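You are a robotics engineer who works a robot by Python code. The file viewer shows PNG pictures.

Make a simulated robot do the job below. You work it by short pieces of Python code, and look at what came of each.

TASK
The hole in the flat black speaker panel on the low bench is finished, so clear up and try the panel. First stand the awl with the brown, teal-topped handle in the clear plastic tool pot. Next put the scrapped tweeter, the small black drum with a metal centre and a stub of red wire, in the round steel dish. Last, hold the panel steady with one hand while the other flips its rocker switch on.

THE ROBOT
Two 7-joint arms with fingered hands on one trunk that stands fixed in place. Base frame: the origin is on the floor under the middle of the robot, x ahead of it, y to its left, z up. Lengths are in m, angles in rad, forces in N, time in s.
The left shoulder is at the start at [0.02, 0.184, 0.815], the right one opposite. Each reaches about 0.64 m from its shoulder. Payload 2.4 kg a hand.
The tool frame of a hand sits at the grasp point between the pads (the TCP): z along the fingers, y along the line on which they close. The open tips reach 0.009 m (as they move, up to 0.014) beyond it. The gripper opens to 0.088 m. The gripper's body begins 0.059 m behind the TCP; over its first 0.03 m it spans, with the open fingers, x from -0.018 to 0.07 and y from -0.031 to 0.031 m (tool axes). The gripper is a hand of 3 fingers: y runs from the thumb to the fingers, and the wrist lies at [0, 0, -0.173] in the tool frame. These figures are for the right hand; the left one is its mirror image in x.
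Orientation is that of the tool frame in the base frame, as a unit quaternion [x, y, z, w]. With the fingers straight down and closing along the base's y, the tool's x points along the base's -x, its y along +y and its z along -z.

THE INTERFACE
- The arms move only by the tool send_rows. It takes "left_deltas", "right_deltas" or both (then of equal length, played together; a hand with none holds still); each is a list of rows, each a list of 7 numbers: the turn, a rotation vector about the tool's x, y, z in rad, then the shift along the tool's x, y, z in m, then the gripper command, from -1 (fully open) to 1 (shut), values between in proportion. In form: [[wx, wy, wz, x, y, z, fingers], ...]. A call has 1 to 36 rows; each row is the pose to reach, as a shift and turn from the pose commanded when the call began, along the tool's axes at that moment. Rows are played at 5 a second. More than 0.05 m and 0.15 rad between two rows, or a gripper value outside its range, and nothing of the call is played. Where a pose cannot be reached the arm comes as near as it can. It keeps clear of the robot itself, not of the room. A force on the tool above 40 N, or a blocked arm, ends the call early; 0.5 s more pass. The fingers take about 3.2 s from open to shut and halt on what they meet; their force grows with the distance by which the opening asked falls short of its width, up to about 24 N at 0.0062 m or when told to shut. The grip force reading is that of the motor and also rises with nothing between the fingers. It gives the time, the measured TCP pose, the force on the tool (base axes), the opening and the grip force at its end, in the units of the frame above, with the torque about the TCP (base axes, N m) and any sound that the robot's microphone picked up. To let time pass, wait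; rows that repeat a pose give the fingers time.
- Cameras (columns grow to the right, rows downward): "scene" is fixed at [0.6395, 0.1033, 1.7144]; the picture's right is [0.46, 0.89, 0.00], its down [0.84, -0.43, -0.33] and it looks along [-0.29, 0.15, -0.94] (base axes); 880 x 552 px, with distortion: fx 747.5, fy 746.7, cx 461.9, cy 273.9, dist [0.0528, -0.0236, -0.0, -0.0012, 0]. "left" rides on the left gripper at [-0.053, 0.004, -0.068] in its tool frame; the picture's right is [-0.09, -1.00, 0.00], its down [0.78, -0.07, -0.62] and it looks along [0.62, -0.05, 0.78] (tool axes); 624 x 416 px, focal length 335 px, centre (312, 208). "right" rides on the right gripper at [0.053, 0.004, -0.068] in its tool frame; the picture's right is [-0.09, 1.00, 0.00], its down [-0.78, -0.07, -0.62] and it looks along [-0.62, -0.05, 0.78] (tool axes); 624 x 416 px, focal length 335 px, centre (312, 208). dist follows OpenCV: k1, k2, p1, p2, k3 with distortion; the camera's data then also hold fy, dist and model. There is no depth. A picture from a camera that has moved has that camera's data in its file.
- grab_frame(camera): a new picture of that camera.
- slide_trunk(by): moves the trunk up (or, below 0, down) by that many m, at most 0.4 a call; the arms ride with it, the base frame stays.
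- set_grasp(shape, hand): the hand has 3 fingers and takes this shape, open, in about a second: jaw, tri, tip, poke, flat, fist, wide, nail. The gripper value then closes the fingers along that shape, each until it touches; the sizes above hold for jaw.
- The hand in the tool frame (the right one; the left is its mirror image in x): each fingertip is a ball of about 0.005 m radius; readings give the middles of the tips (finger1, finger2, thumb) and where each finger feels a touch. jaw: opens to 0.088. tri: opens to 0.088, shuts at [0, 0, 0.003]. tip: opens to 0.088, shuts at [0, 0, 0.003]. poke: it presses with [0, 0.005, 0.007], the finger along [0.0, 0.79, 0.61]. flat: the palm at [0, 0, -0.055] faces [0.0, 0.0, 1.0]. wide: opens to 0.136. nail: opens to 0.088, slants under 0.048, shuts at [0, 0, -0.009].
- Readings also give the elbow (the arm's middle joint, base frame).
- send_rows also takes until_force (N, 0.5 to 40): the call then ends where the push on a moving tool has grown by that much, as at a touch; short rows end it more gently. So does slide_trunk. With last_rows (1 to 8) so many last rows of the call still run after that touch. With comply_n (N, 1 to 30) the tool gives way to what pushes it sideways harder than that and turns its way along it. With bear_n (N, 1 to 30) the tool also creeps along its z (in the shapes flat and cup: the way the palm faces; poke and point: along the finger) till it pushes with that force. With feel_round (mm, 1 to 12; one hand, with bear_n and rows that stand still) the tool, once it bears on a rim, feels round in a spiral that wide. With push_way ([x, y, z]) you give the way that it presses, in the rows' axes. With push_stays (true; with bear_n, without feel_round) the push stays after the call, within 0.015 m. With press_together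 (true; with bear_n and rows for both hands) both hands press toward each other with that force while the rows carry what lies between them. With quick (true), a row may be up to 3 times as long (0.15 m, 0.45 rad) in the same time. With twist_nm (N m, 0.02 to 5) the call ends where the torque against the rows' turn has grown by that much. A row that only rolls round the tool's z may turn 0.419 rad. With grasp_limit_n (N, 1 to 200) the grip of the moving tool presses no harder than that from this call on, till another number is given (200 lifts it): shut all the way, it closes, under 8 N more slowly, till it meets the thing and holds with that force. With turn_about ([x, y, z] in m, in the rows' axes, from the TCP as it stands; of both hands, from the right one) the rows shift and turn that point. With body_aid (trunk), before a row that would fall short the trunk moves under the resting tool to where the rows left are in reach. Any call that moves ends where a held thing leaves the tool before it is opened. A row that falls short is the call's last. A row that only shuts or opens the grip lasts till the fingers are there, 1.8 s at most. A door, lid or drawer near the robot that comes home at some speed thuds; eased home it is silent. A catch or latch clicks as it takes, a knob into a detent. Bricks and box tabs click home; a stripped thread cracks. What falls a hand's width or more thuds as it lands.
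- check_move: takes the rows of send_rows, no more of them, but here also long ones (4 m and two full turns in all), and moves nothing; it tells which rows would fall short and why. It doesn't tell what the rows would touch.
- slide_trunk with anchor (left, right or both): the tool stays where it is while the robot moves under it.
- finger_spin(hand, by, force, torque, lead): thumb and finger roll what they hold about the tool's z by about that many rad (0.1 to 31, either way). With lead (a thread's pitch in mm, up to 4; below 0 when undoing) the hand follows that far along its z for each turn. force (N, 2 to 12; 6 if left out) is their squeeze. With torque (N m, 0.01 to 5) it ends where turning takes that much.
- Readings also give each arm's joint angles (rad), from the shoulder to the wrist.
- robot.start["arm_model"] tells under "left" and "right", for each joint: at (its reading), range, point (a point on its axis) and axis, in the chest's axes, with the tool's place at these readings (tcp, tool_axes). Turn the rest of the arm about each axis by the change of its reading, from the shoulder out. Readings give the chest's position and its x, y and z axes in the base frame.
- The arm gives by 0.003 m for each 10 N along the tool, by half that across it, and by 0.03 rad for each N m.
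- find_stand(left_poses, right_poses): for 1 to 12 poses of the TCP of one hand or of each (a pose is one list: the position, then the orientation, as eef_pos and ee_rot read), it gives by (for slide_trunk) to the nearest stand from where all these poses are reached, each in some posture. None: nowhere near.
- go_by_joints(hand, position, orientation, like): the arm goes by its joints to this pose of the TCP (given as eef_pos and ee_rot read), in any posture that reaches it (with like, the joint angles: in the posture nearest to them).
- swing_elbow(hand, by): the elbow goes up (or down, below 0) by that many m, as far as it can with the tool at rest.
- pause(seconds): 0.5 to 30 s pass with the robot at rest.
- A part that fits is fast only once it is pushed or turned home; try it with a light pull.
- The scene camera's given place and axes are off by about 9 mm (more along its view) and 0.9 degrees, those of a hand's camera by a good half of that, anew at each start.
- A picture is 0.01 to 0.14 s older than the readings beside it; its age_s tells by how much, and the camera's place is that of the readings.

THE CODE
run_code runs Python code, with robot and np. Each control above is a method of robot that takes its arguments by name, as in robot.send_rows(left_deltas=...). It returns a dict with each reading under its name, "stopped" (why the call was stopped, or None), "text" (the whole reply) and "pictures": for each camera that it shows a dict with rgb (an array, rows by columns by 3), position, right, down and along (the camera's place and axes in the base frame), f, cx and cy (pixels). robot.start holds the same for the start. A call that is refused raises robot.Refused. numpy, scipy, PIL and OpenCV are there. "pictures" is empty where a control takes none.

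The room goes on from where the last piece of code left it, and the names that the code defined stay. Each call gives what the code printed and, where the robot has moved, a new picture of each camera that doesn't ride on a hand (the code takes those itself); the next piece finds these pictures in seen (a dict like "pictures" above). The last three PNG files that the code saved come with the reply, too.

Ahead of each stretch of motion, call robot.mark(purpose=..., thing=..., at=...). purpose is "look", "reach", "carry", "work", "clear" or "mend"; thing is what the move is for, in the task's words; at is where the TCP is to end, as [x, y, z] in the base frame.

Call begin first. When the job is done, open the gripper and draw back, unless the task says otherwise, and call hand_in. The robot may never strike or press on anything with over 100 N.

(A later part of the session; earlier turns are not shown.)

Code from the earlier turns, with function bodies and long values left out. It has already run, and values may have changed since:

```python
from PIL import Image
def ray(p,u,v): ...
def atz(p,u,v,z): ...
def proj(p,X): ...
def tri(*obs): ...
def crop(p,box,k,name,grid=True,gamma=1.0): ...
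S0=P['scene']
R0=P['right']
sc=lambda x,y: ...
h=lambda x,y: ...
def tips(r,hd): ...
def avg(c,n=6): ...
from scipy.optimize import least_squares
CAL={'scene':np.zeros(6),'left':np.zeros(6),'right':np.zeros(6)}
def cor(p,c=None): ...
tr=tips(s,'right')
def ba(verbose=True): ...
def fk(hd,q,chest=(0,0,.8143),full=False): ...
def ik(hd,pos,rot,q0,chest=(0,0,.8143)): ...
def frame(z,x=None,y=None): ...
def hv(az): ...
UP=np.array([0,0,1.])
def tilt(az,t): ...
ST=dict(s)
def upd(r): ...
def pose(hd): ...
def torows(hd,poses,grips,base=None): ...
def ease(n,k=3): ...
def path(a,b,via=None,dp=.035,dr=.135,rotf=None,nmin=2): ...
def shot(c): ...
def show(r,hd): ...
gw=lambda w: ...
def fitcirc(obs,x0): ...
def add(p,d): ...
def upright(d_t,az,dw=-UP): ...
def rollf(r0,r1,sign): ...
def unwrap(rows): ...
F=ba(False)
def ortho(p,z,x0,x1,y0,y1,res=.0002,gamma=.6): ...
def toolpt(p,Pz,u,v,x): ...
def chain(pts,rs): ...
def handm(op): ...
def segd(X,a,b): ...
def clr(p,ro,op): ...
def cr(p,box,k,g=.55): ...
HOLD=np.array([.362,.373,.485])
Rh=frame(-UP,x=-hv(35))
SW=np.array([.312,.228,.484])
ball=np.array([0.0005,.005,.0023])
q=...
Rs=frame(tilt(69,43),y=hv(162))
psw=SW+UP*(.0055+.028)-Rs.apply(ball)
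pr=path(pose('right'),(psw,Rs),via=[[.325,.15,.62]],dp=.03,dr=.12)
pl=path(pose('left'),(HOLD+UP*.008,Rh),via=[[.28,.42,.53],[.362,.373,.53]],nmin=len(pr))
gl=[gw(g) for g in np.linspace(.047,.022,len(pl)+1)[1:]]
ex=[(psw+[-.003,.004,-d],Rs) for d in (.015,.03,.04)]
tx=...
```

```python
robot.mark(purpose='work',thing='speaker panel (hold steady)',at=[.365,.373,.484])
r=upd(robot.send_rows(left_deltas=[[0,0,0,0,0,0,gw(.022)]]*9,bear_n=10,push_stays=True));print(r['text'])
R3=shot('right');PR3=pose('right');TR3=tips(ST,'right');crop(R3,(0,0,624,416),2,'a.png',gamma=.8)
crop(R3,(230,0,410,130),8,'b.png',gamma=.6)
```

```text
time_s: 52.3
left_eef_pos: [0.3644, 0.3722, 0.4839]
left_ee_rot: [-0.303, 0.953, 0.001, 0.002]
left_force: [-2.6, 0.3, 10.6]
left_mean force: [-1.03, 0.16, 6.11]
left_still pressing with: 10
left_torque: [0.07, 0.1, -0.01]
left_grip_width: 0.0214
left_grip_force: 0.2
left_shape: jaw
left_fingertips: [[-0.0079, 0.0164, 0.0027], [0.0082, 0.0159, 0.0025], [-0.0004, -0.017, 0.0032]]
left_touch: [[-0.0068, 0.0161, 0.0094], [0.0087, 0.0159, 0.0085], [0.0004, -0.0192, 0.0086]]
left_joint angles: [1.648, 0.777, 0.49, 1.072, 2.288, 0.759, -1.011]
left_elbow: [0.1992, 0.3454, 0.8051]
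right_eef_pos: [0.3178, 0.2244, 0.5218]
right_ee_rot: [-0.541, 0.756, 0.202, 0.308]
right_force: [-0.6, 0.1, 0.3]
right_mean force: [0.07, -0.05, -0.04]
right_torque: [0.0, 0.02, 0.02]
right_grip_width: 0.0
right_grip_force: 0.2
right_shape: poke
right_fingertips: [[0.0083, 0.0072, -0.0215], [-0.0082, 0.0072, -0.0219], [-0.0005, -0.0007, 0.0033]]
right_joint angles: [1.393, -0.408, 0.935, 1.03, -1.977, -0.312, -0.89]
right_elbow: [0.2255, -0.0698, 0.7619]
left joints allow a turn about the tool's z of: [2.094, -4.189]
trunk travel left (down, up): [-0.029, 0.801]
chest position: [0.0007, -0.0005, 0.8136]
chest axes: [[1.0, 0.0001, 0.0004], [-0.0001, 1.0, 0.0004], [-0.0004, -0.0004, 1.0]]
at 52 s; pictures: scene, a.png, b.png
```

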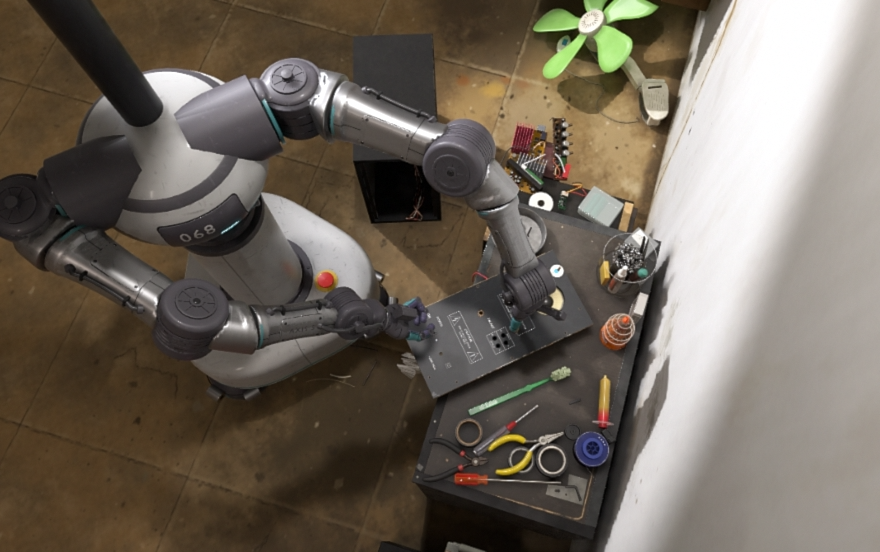

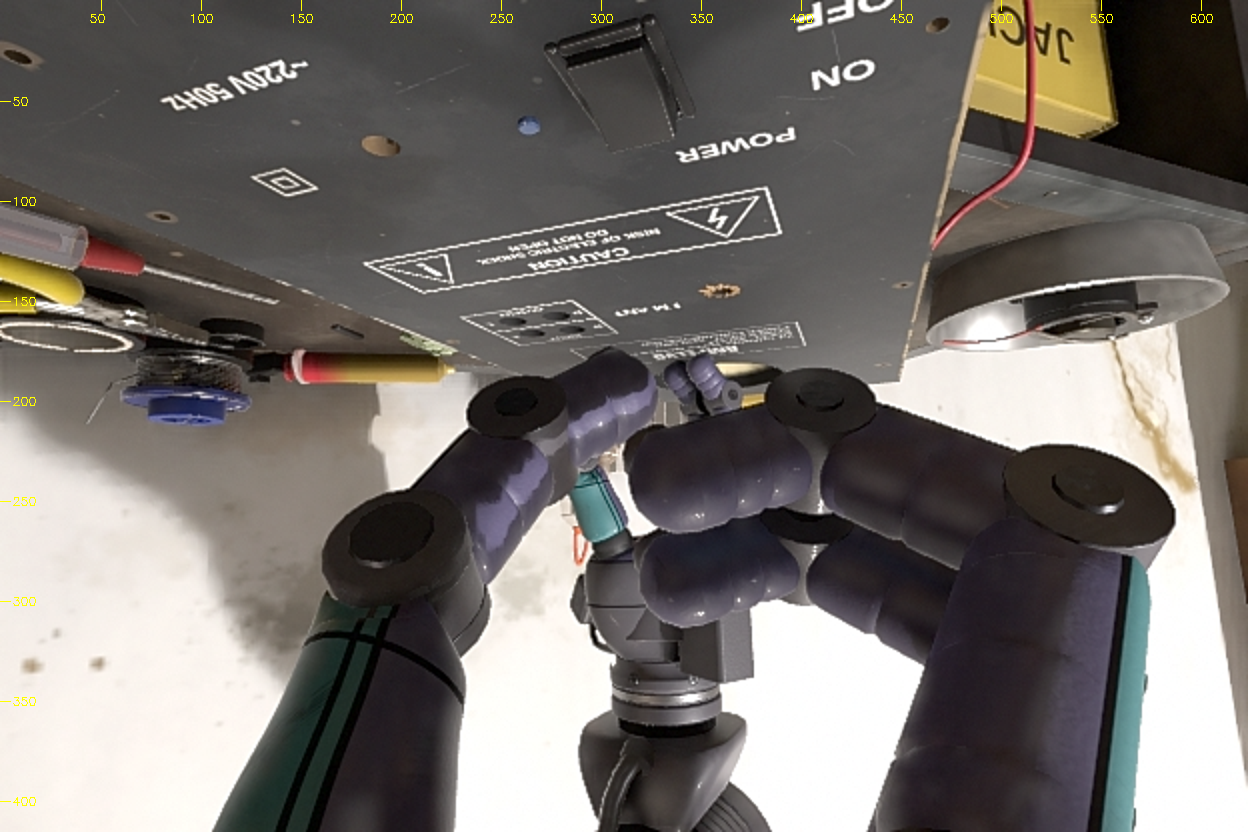

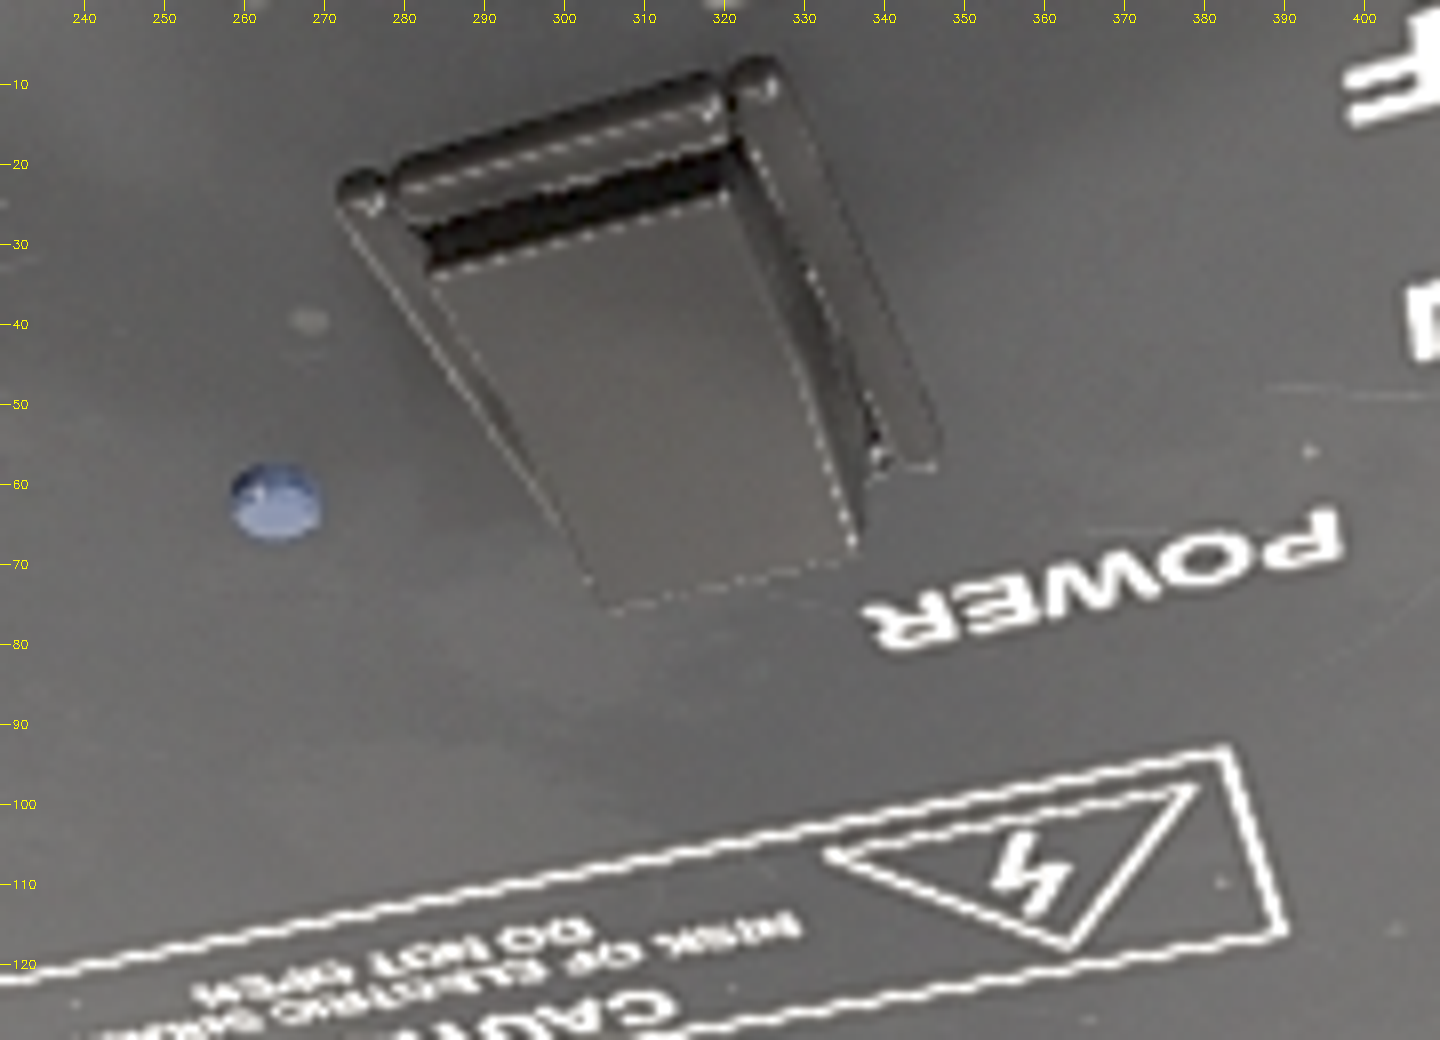

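```python
obs3=dict(ca3=(382.7,93.3),ca4=(390,116.3),ca1=h(365,264),ca2=h(422,292),sq=h(284,182),hole=h(381,146),screw1=h(17,56),screw2=h(162,216),scr4=h(902,285),io1=h(573,301),io2=h(617,332),io3=h(511,346),io4=h(461,316),lb1=h(797,322),lb2=h(804,345),led=(264,63))
tobs=[(R3,308,195,TR3[2]),(R3,339,240,TR3[0]),(R3,343,289,TR3[1]),(R0,*h(1005,322),tr[0]),(R0,*h(246,425),tr[2])]
def res(x):
    c=x[:6];o=list(c/np.array([.006]*3+[.003,.003,.005]))+list(x[6:9]/.003)
    for n,uv in obs3.items(): o+=list((proj(cor(R3,c),F[n]+x[6:9])-uv)/1.5)
    for p,u,v,X in tobs: o+=list((proj(cor(p,c),X)-[u,v])/3)
    return np.array(o)
o=least_squares(res,np.r_[CAL['right'],0,0,0],x_scale=.01);print(o.x,o.cost,o.fun[9:].round(1))
CR=o.x[:6];off=o.x[6:9];R3c=cor(R3,CR)
zpr=.4772+off[2]
print('frame',[atz(R3c,u,v,zpr+.0015) for u,v in [(271.5,24),(327,9),(347,58)]])
for hh in (.005,.006,.007): print(hh,'high',atz(R3c,305,76,zpr+hh),atz(R3c,336.5,69,zpr+hh))
print('low',atz(R3c,283,34,zpr+.003),atz(R3c,320.5,23.5,zpr+.003))
print('thumb',TR3[2],proj(R3c,TR3[2]),'SW+off',SW+off)
```

```text
[-0.0012  0.002  -0.0002  0.0001 -0.0002  0.0003  0.0027 -0.0012 -0.0016] 16.50545891917089 [ 0.2  0.1  0.4  0.2 -0.9 -0.2 -0.5 -0.1 -0.   0.1  0.2  0.5  0.4 -0.9  0.   0.5 -0.1 -0.4 -0.9 -0.   0.1  0.4  2.6  0.3 -1.  -0.6 -0.3  0.1  0.2 -0.1 -0.2
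  0.4 -0.7  2.2  0.5  0.1 -0.1  1.7 -0.9 -2.6  0.8 -1.6]
frame [array([0.3204, 0.2109, 0.4771]), array([0.3061, 0.2119, 0.4771]), array([0.3076, 0.2329, 0.4771])]
0.005 high [0.3204 0.2309 0.4806] [0.3105 0.2315 0.4806]
0.006 high [0.3197 0.2293 0.4816] [0.31   0.2299 0.4816]
0.007 high [0.319  0.2277 0.4826] [0.3095 0.2283 0.4826]
low [0.3187 0.2136 0.4786] [0.3087 0.214  0.4786]
thumb [0.3194 0.2266 0.5198] [305.9607 201.6624] SW+off [0.3147 0.2268 0.4824]
at 52 s; pictures: none, as the robot has not moved
```

```python
ball=np.array([-.0002,-.0005,.003])
p,ro=pose('right');B=np.array([.3147,.2275,.4875])
robot.mark(purpose='reach',thing='rocker switch',at=[float(v) for v in B-ro.apply(ball)])
p1=B+UP*.005-ro.apply(ball)
ps=path((p,ro),(p1,ro),via=[p1+UP*.012],dp=.01)
r=upd(robot.send_rows(right_deltas=torows('right',ps,-1),until_force=4));print(r['stopped'],r['text'])
R4=shot('right');crop(R4,(200,70,440,260),6,'a.png',gamma=.6)
print(tips(ST,'right')[2])
```

```text
None time_s: 53.9
left_eef_pos: [0.3646, 0.372, 0.4841]
left_ee_rot: [-0.303, 0.953, 0.001, 0.001]
left_force: [-1.6, 0.0, 9.7]
left_still pressing with: 10
left_torque: [0.02, 0.06, 0.02]
left_grip_width: 0.0215
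left_grip_force: 0.1
left_shape: jaw
left_fingertips: [[-0.0077, 0.0166, 0.0041], [0.0082, 0.0162, 0.0042], [-0.0006, -0.018, 0.0031]]
left_touch: [[-0.0068, 0.0167, 0.0098], [0.0076, 0.0157, 0.0091], [0.0007, -0.02, 0.0092]]
left_joint angles: [1.644, 0.775, 0.492, 1.068, 2.29, 0.759, -1.012]
left_elbow: [0.1992, 0.3454, 0.8051]
right_eef_pos: [0.3113, 0.2249, 0.4953]
right_ee_rot: [-0.541, 0.756, 0.202, 0.308]
right_force: [0.1, -0.9, -1.5]
right_torque: [0.02, 0.01, 0.0]
right_grip_width: 0.0
right_grip_force: 0.1
right_shape: poke
right_fingertips: [[0.0083, 0.0072, -0.0215], [-0.0082, 0.0072, -0.0219], [-0.0005, -0.0007, 0.0033]]
right_joint angles: [1.23, -0.407, 1.0, 0.916, -2.03, -0.335, -1.019]
right_elbow: [0.2141, -0.0663, 0.7302]
right joints allow a turn about the tool's z of: [2.967, -1.92]
trunk travel left (down, up): [-0.029, 0.801]
chest position: [-0.0001, -0.0011, 0.8149]
chest axes: [[1.0, 0.0, 0.0003], [0.0, 1.0, 0.0004], [-0.0003, -0.0004, 1.0]]
[0.3129 0.2271 0.4933]
at 54 s; pictures: scene, a.png
```

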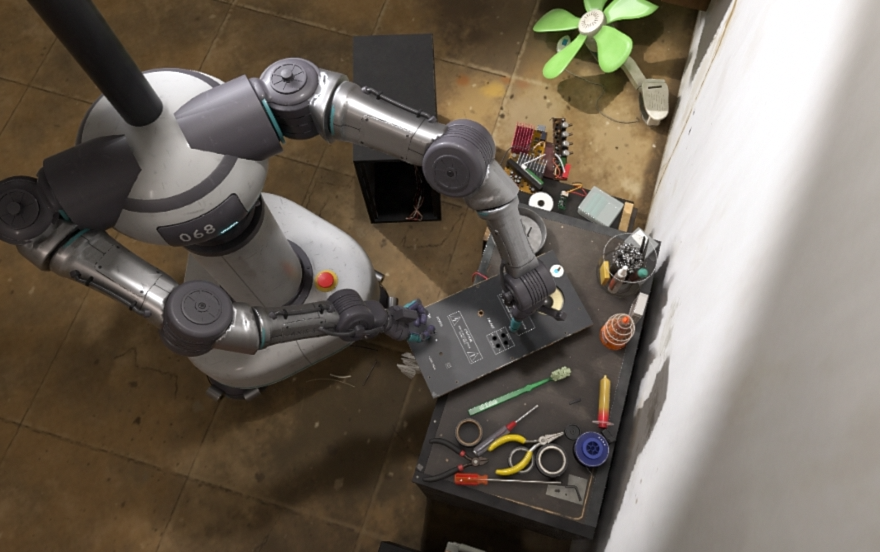

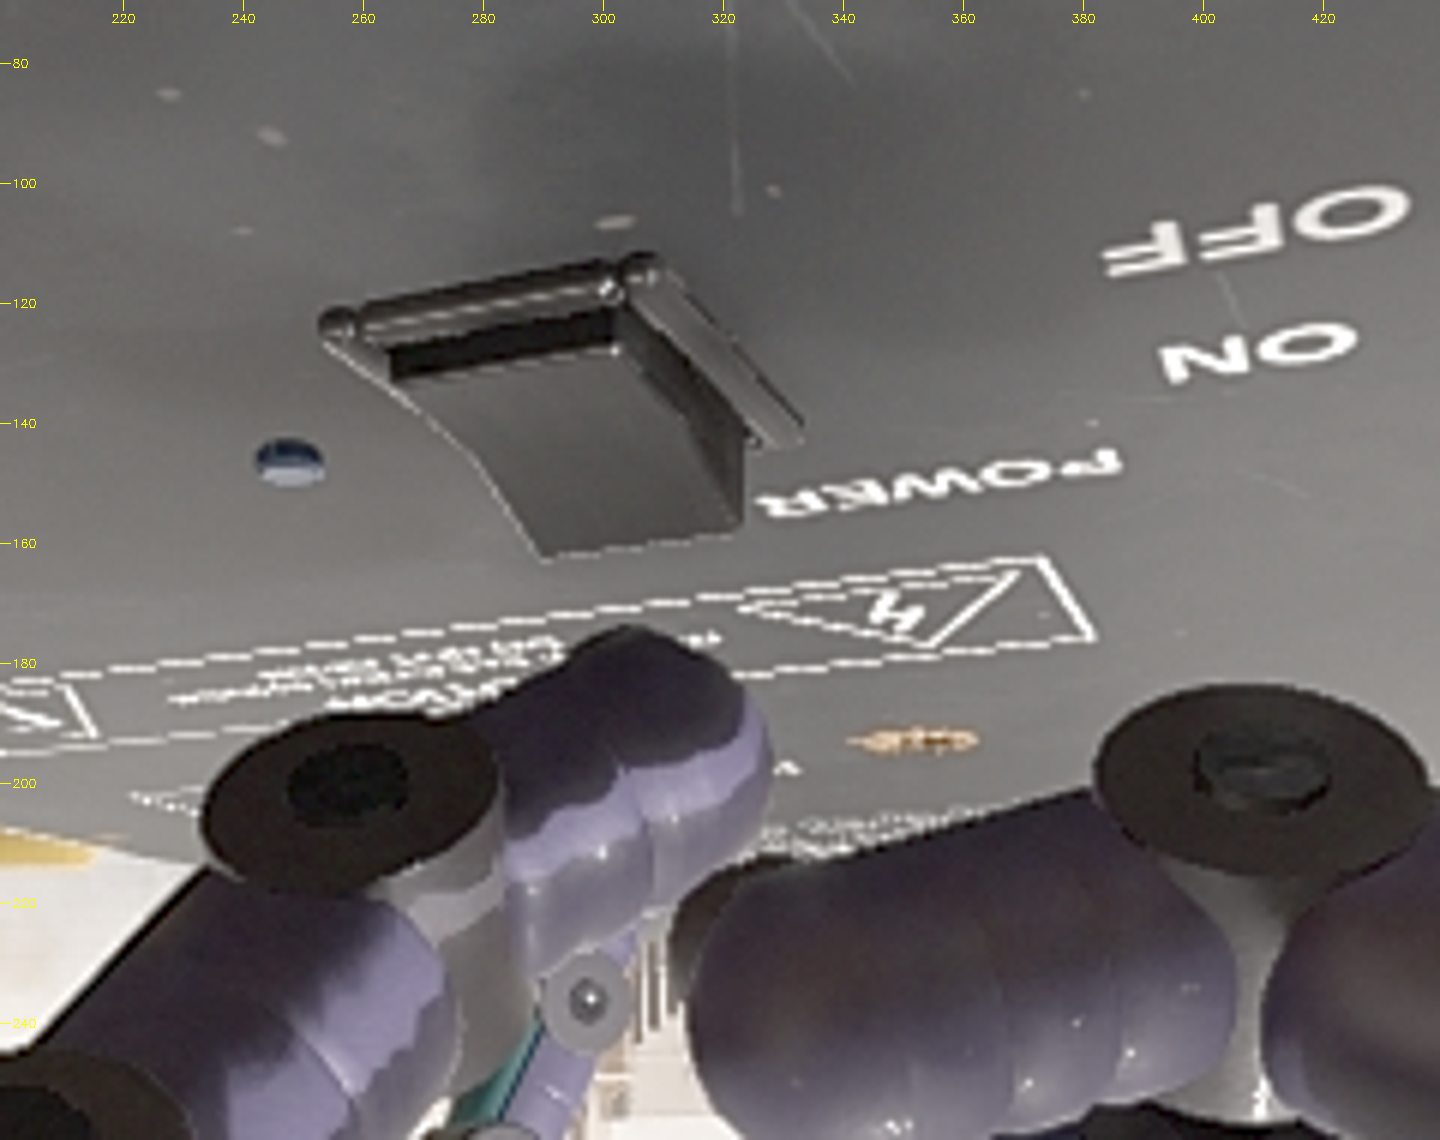

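```python
R4c=cor(R4,CR)
c1,e1=tri((R3c,305,76),(R4c,290,163));c2,e2=tri((R3c,336.5,69),(R4c,322.5,158.5))
c3,e3=tri((R3c,283,34),(R4c,264.5,133));c4,e4=tri((R3c,320.5,23.5),(R4c,302.5,127))
print(c1,c2,c3,c4,e1,e2,e3,e4)
tg=(c1+c2)/2*.85+(c3+c4)/2*.15;th=tips(ST,'right')[2];print(tg,th)
dl=np.r_[np.clip((tg[:2]+B[:2])/2-th[:2],-.003,.003),0];print(dl)
p,ro=pose('right')
robot.mark(purpose='work',thing='rocker switch',at=[float(v) for v in p+dl-UP*.011])
zs=[.002,.004,.0055,.007,.008,.009,.010,.011,.012,.013]
rows=[[0,0,0,*map(float,ro.inv().apply(dl*min(1,(i+1)/2)-UP*z)),-1] for i,z in enumerate(zs)]
r=upd(robot.send_rows(right_deltas=rows,until_force=7));print(r['stopped'],r['text'])
R5=shot('right');crop(R5,(200,70,440,260),6,'a.png',gamma=.7);crop(R5,(0,0,624,416),2,'b.png',gamma=.8)
print(tips(ST,'right')[2])
```

```text
[0.3201 0.2299 0.4812] [0.3105 0.2308 0.481 ] [0.3196 0.215  0.4774] [0.3092 0.215  0.4777] [0.0001, 0.0001] [0.0001, 0.0001] [0.0002, 0.0002] [0.0002, 0.0002]
[0.3152 0.2281 0.4806] [0.3129 0.2271 0.4933]
[0.002  0.0007 0.    ]
None time_s: 56.4
left_eef_pos: [0.3648, 0.3717, 0.4855]
left_ee_rot: [-0.303, 0.953, 0.0, 0.003]
left_force: [-4.2, -1.8, 10.8]
left_still pressing with: 10
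left_torque: [0.02, -0.05, 0.01]
left_grip_width: 0.0227
left_grip_force: 0.2
left_shape: jaw
left_fingertips: [[-0.0082, 0.0169, 0.0036], [0.0082, 0.0162, 0.0042], [-0.0001, -0.0174, 0.0021]]
left_touch: [[-0.0102, 0.0158, 0.0081], [0.0041, 0.0152, 0.0095], [-0.0039, -0.0182, 0.0099]]
left_joint angles: [1.649, 0.777, 0.489, 1.079, 2.286, 0.754, -1.005]
left_elbow: [0.2001, 0.3429, 0.8051]
right_eef_pos: [0.314, 0.2276, 0.4818]
right_ee_rot: [-0.541, 0.756, 0.202, 0.308]
right_force: [-0.5, -0.3, 5.9]
right_torque: [0.02, 0.01, 0.03]
right_grip_width: 0.0
right_grip_force: 0.1
right_shape: poke
right_fingertips: [[0.0083, 0.0072, -0.0215], [-0.0082, 0.0072, -0.0219], [-0.0007, 0.0017, 0.0024]]
right_touch: [-, -, [0.003, 0.0034, 0.0088]]
right_joint angles: [1.11, -0.405, 1.124, 0.813, -2.007, -0.368, -1.241]
right_elbow: [0.205, -0.071, 0.708]
right joints allow a turn about the tool's z of: [2.094, -1.745]
trunk travel left (down, up): [-0.029, 0.801]
chest position: [-0.0005, -0.0014, 0.8148]
chest axes: [[1.0, 0.0001, 0.0008], [-0.0001, 1.0, 0.0007], [-0.0008, -0.0007, 1.0]]
heard: click
[0.3131 0.2302 0.4805]
at 56 s; pictures: scene, a.png, b.png
```

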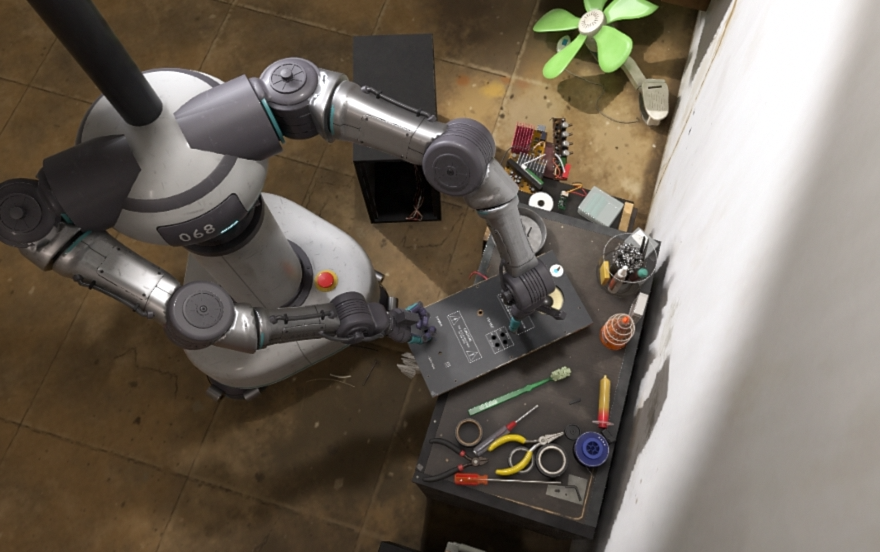

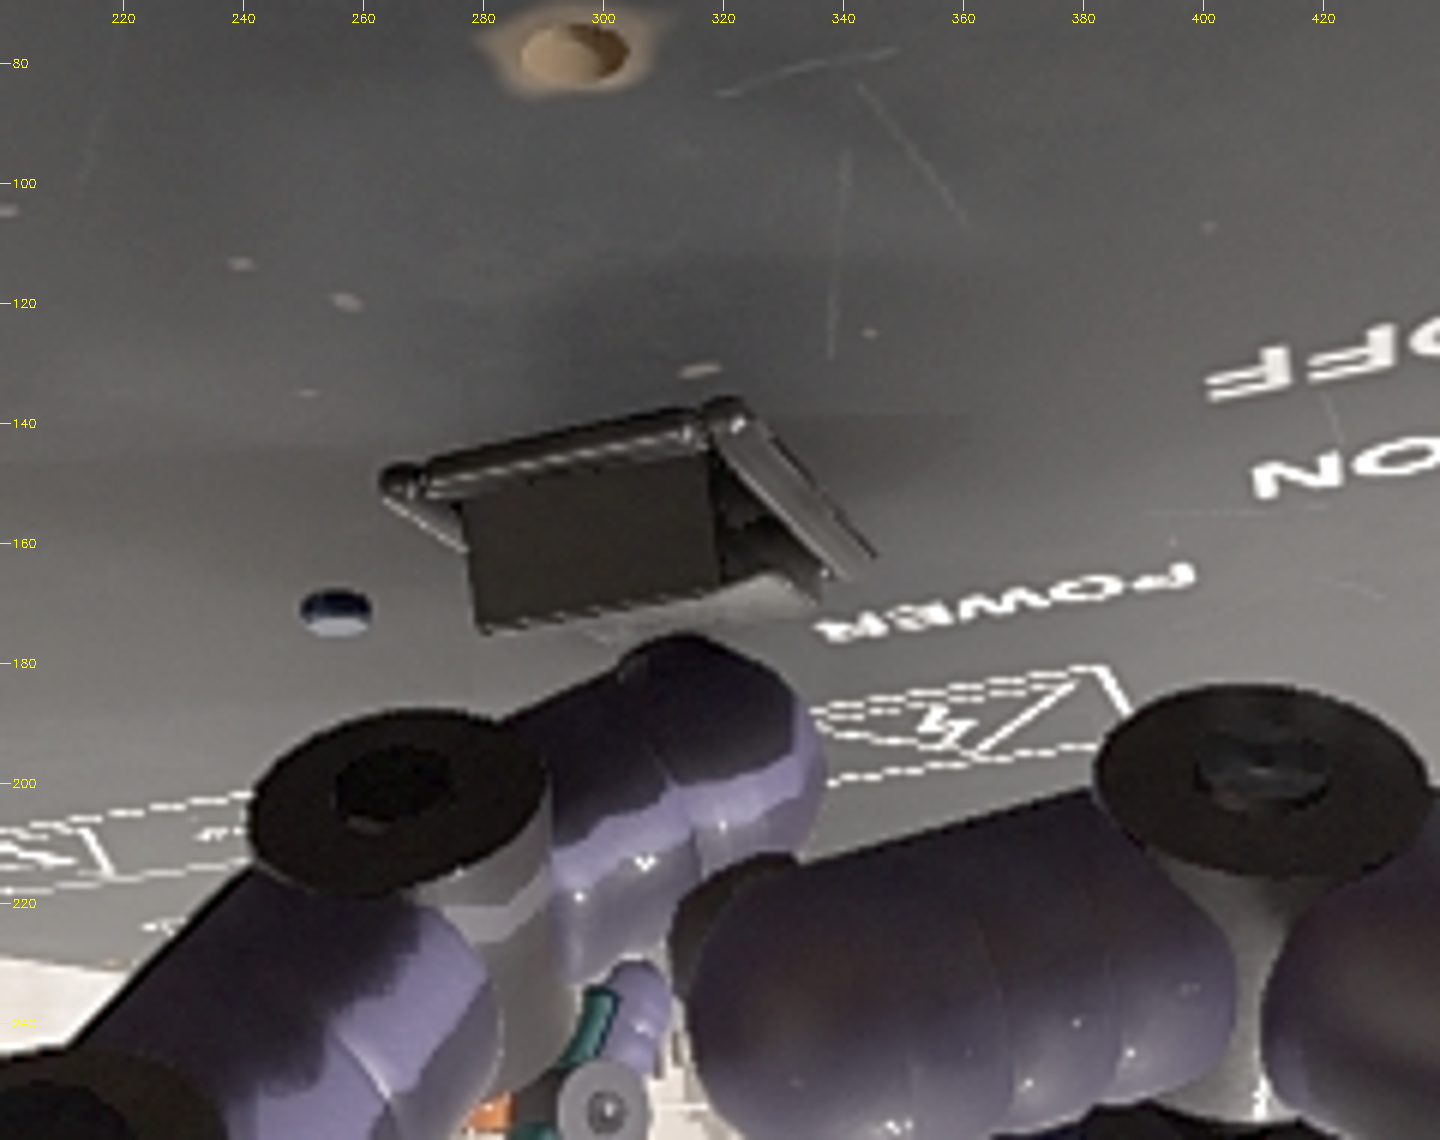

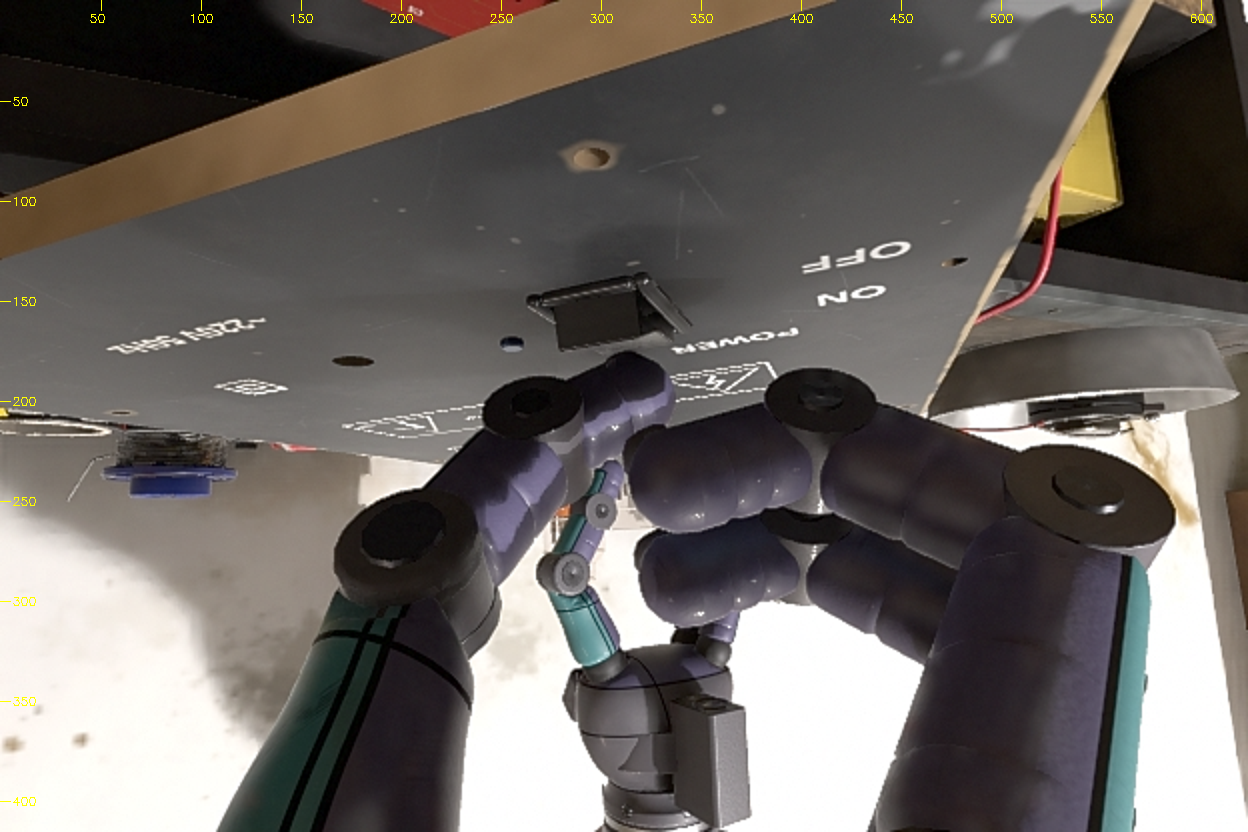

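```python
p,ro=pose('right');pe=np.array([.31,.175,.575]);Re=frame(tilt(69,30),y=hv(160))
robot.mark(purpose='clear',thing='rocker switch',at=[float(v) for v in pe])
ps=[(p+UP*z,ro) for z in (.002,.005,.009)]+path((p+UP*.009,ro),(pe,Re),via=[p+UP*.05],dp=.022)
r=upd(robot.send_rows(right_deltas=torows('right',ps,-1)));print(r['stopped'],r['text'])
R6=shot('right');crop(R6,(0,0,624,416),2,'b.png',gamma=.8)
u,v=proj(cor(R6,CR),[.318,.223,.478]).astype(int);print(u,v)
crop(R6,(u-60,max(v-45,0),u+60,max(v-45,0)+90),10,'a.png',gamma=.7)
S20=shot('scene');crop(S20,(390,270,530,400),9,'c.png',gamma=.8)
```

```text
None time_s: 59.1
left_eef_pos: [0.3643, 0.3736, 0.4836]
left_ee_rot: [-0.302, 0.953, 0.002, 0.003]
left_force: [-0.4, 1.7, 9.1]
left_still pressing with: 10
left_torque: [0.05, 0.03, -0.03]
left_grip_width: 0.0215
left_grip_force: 0.1
left_shape: jaw
left_fingertips: [[-0.0078, 0.0152, 0.0038], [0.008, 0.0165, 0.0031], [0.0002, -0.0169, 0.0023]]
left_touch: [[-0.0071, 0.016, 0.0088], [0.0097, 0.0161, 0.0098], [0.0008, -0.0193, 0.0084]]
left_joint angles: [1.644, 0.775, 0.492, 1.07, 2.286, 0.756, -1.009]
left_elbow: [0.2038, 0.3442, 0.8049]
right_eef_pos: [0.3095, 0.1755, 0.5734]
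right_ee_rot: [-0.553, 0.792, 0.146, 0.214]
right_force: [0.4, -0.4, -0.2]
right_torque: [-0.02, 0.0, 0.01]
right_grip_width: 0.0
right_grip_force: 0.1
right_shape: poke
right_fingertips: [[0.0083, 0.0072, -0.0215], [-0.0082, 0.0072, -0.0219], [-0.0007, 0.0001, 0.0031]]
right_joint angles: [1.51, -0.19, 1.246, 1.356, -1.812, -0.77, -1.1]
right_elbow: [0.2509, -0.113, 0.7933]
right joints allow a turn about the tool's z of: [4.712, -1.92]
trunk travel left (down, up): [-0.029, 0.801]
chest position: [0.0, -0.0011, 0.8148]
chest axes: [[1.0, 0.0, 0.0002], [0.0, 1.0, 0.0003], [-0.0002, -0.0003, 1.0]]
328 60
at 59 s; pictures: scene, b.png, a.png, c.png
```

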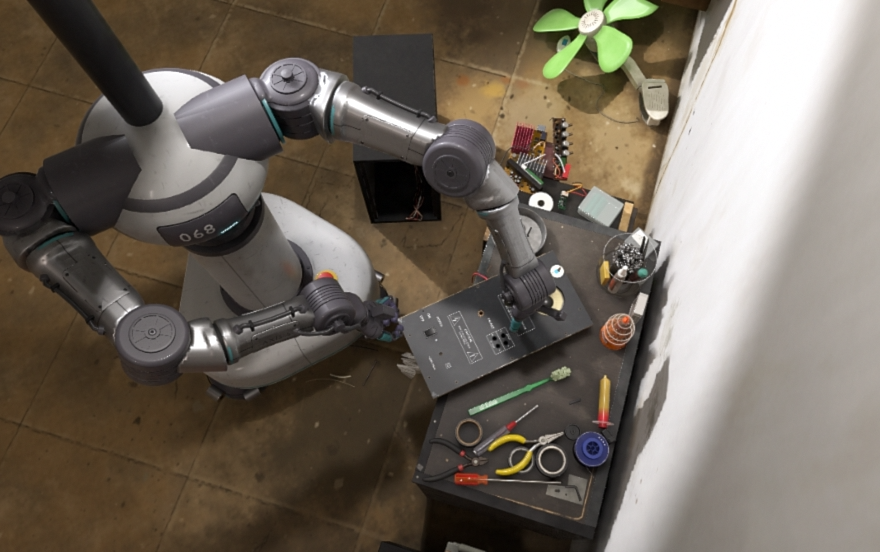

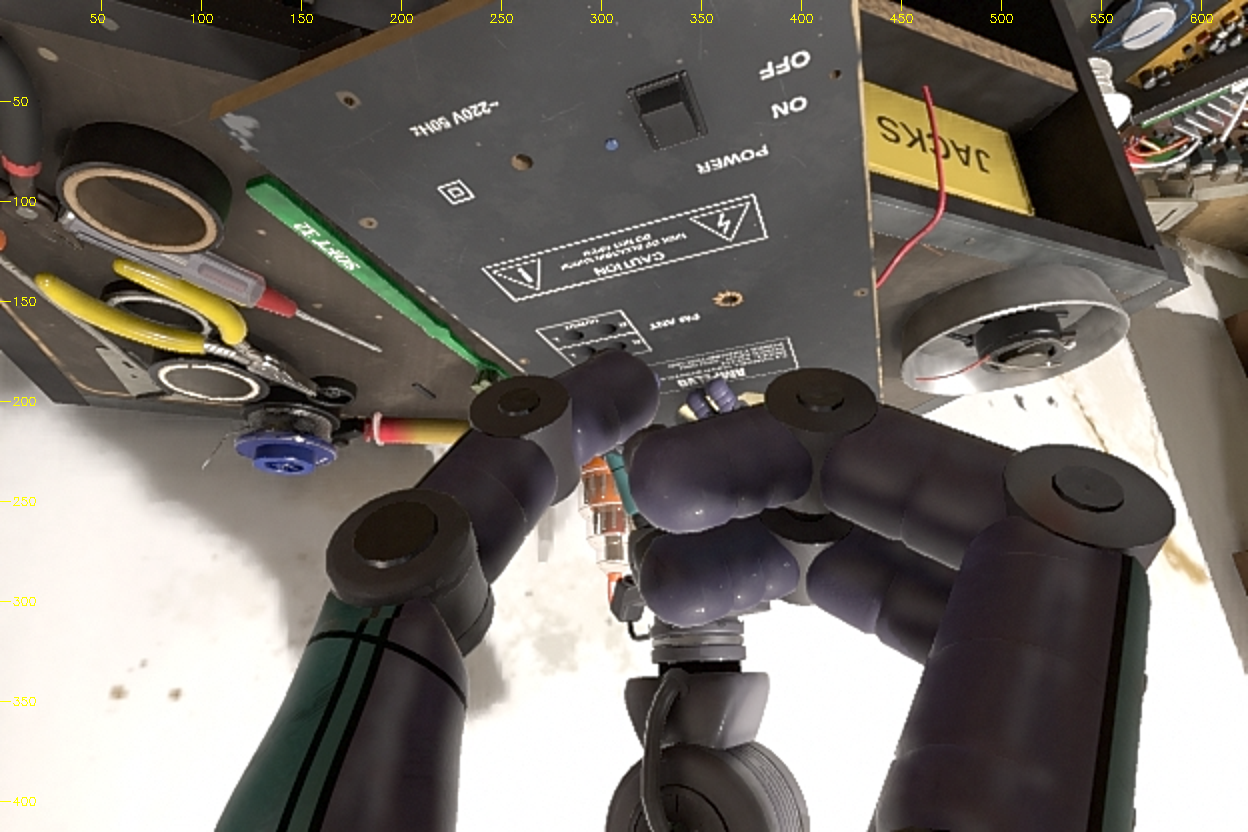

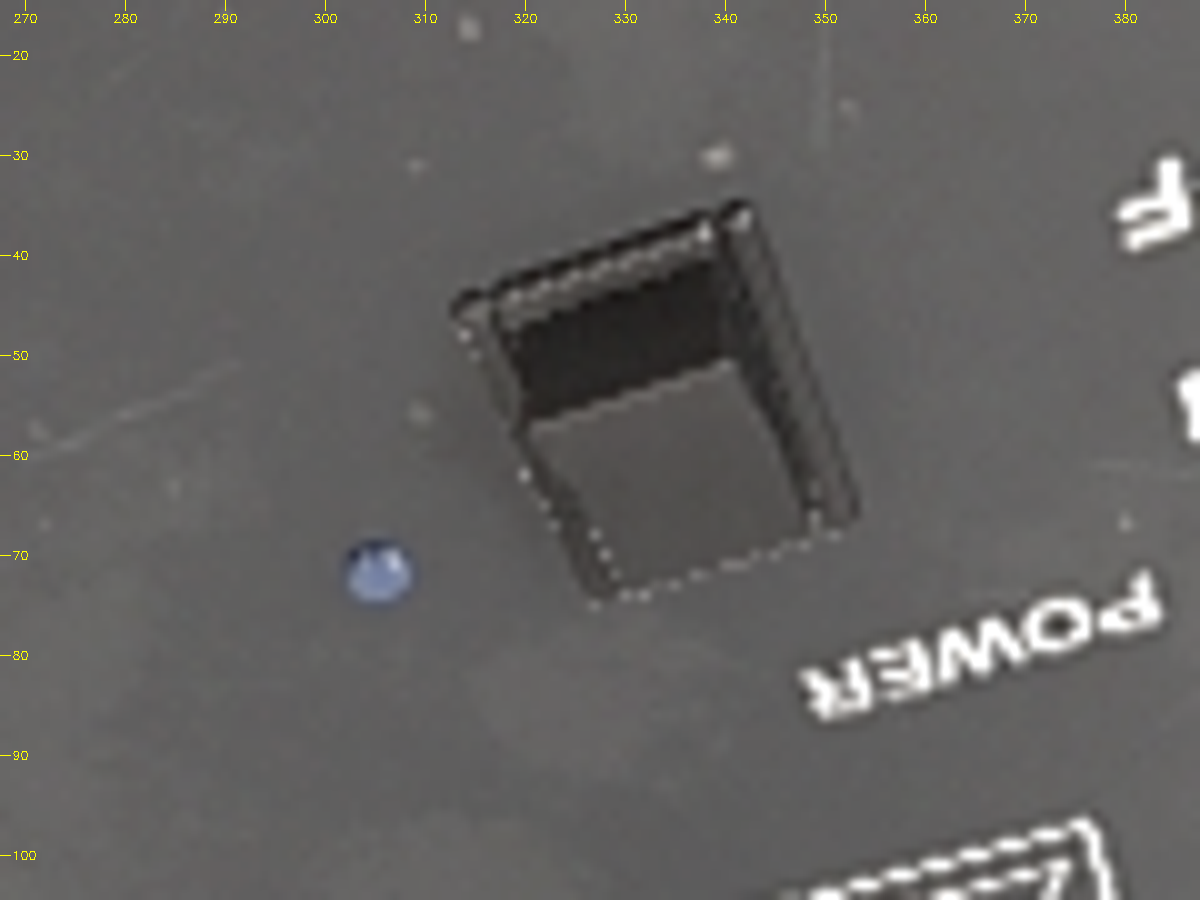

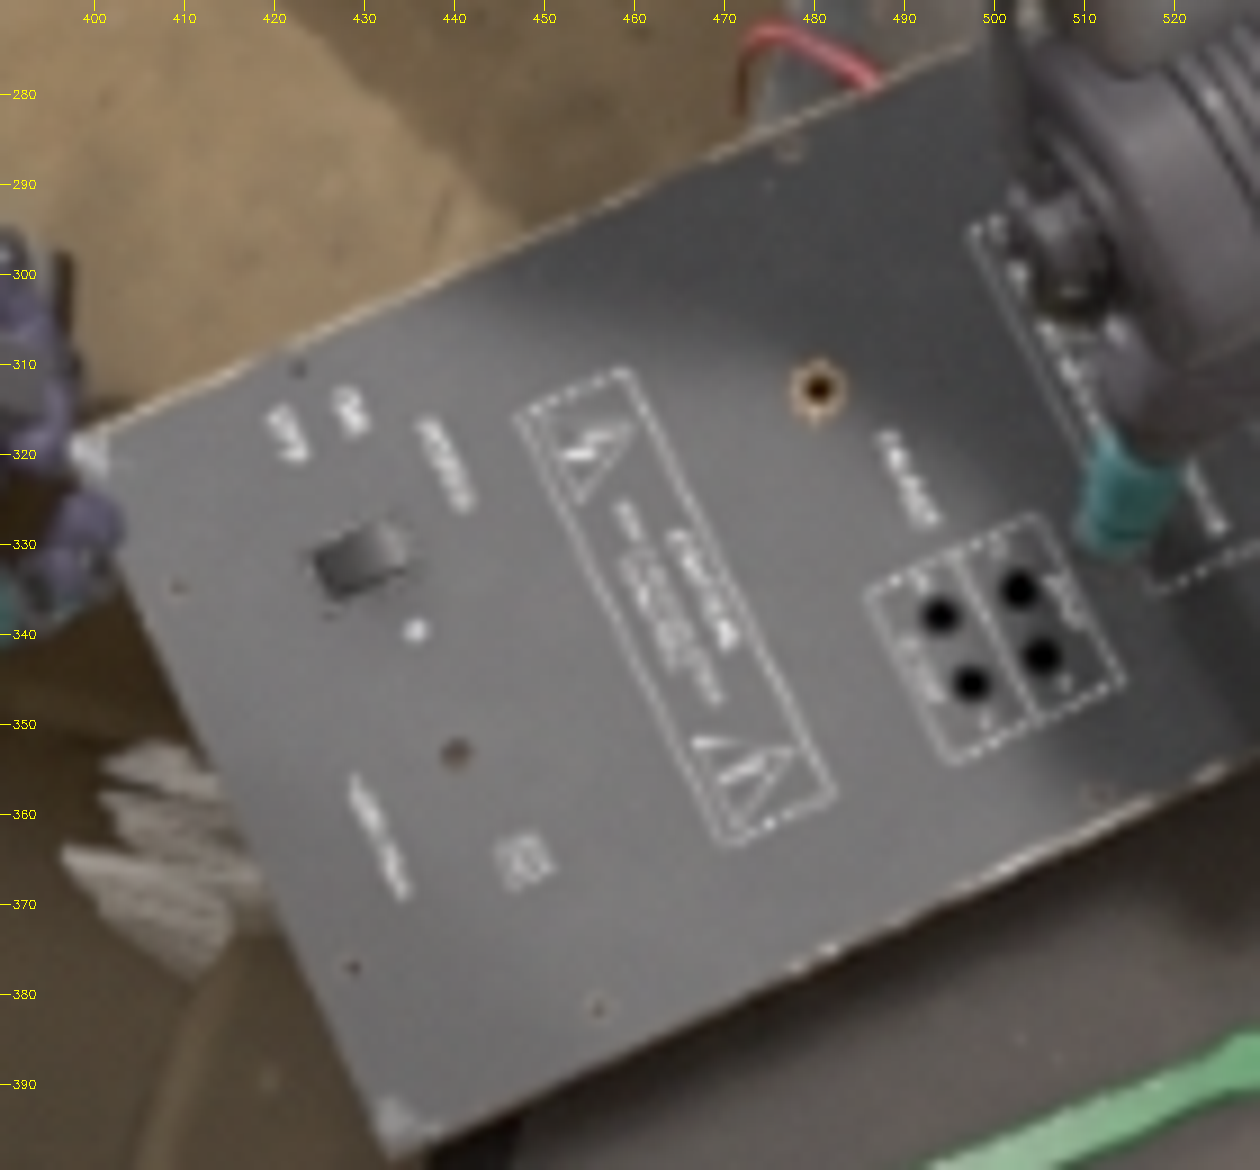

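```python
p,ro=pose('left');pe=np.array([.30,.365,.62])
robot.mark(purpose='clear',thing='speaker panel',at=[float(v) for v in pe])
ps=[(p+UP*.005,ro)]+path((p+UP*.005,ro),(pe,ro),via=[p+UP*.07],dp=.02)
n=len(ps);gs=[gw(g) for g in np.interp(np.arange(n),[2,n-1],[.022,.088])]
r=upd(robot.send_rows(left_deltas=torows('left',ps,gs)));print(r['stopped'])
r=upd(robot.set_grasp(shape='jaw',hand='right'));print(r['text'])
S21=shot('scene')
Image.fromarray(np.hstack([np.array(Image.fromarray(q['rgb']).crop((385,185,675,535)).resize((870,1050),Image.LANCZOS)) for q in (S0,S21)])).save('a.png')
R7=shot('right');crop(R7,(0,0,624,416),2,'b.png',gamma=.8)
u,v=proj(cor(R7,CR),[.375,.57,.50]).astype(int);crop(R7,(u-60,v-55,u+60,v+55),9,'c.png')
```

```text
None
time_s: 63.1
left_eef_pos: [0.3006, 0.3645, 0.617]
left_ee_rot: [-0.303, 0.953, 0.001, 0.002]
left_force: [-0.3, 0.4, 0.2]
left_torque: [-0.04, -0.01, -0.02]
left_grip_width: 0.0871
left_grip_force: 0.1
left_shape: jaw
left_fingertips: [[-0.0077, 0.0491, 0.0042], [0.0074, 0.0497, 0.0037], [-0.0006, -0.0499, 0.0031]]
left_joint angles: [2.559, 0.998, 0.058, 1.766, 2.007, 0.942, -0.712]
left_elbow: [0.1157, 0.3876, 0.9121]
right_eef_pos: [0.3096, 0.176, 0.5732]
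right_ee_rot: [-0.554, 0.791, 0.146, 0.213]
right_force: [0.0, 0.2, 0.4]
right_torque: [0.04, -0.01, -0.01]
right_grip_width: 0.0869
right_grip_force: 0.0
right_shape: jaw
right_fingertips: [[0.0079, 0.0462, 0.0037], [-0.0076, 0.0469, 0.0037], [0.0006, -0.0486, 0.0025]]
right_joint angles: [1.508, -0.192, 1.244, 1.354, -1.812, -0.768, -1.101]
right_elbow: [0.249, -0.1143, 0.7953]
trunk travel left (down, up): [-0.029, 0.801]
chest position: [-0.0009, 0.0001, 0.8168]
chest axes: [[1.0, 0.0, -0.0002], [0.0, 1.0, -0.0002], [0.0002, 0.0002, 1.0]]
at 63 s; pictures: scene, a.png, b.png, c.png
```

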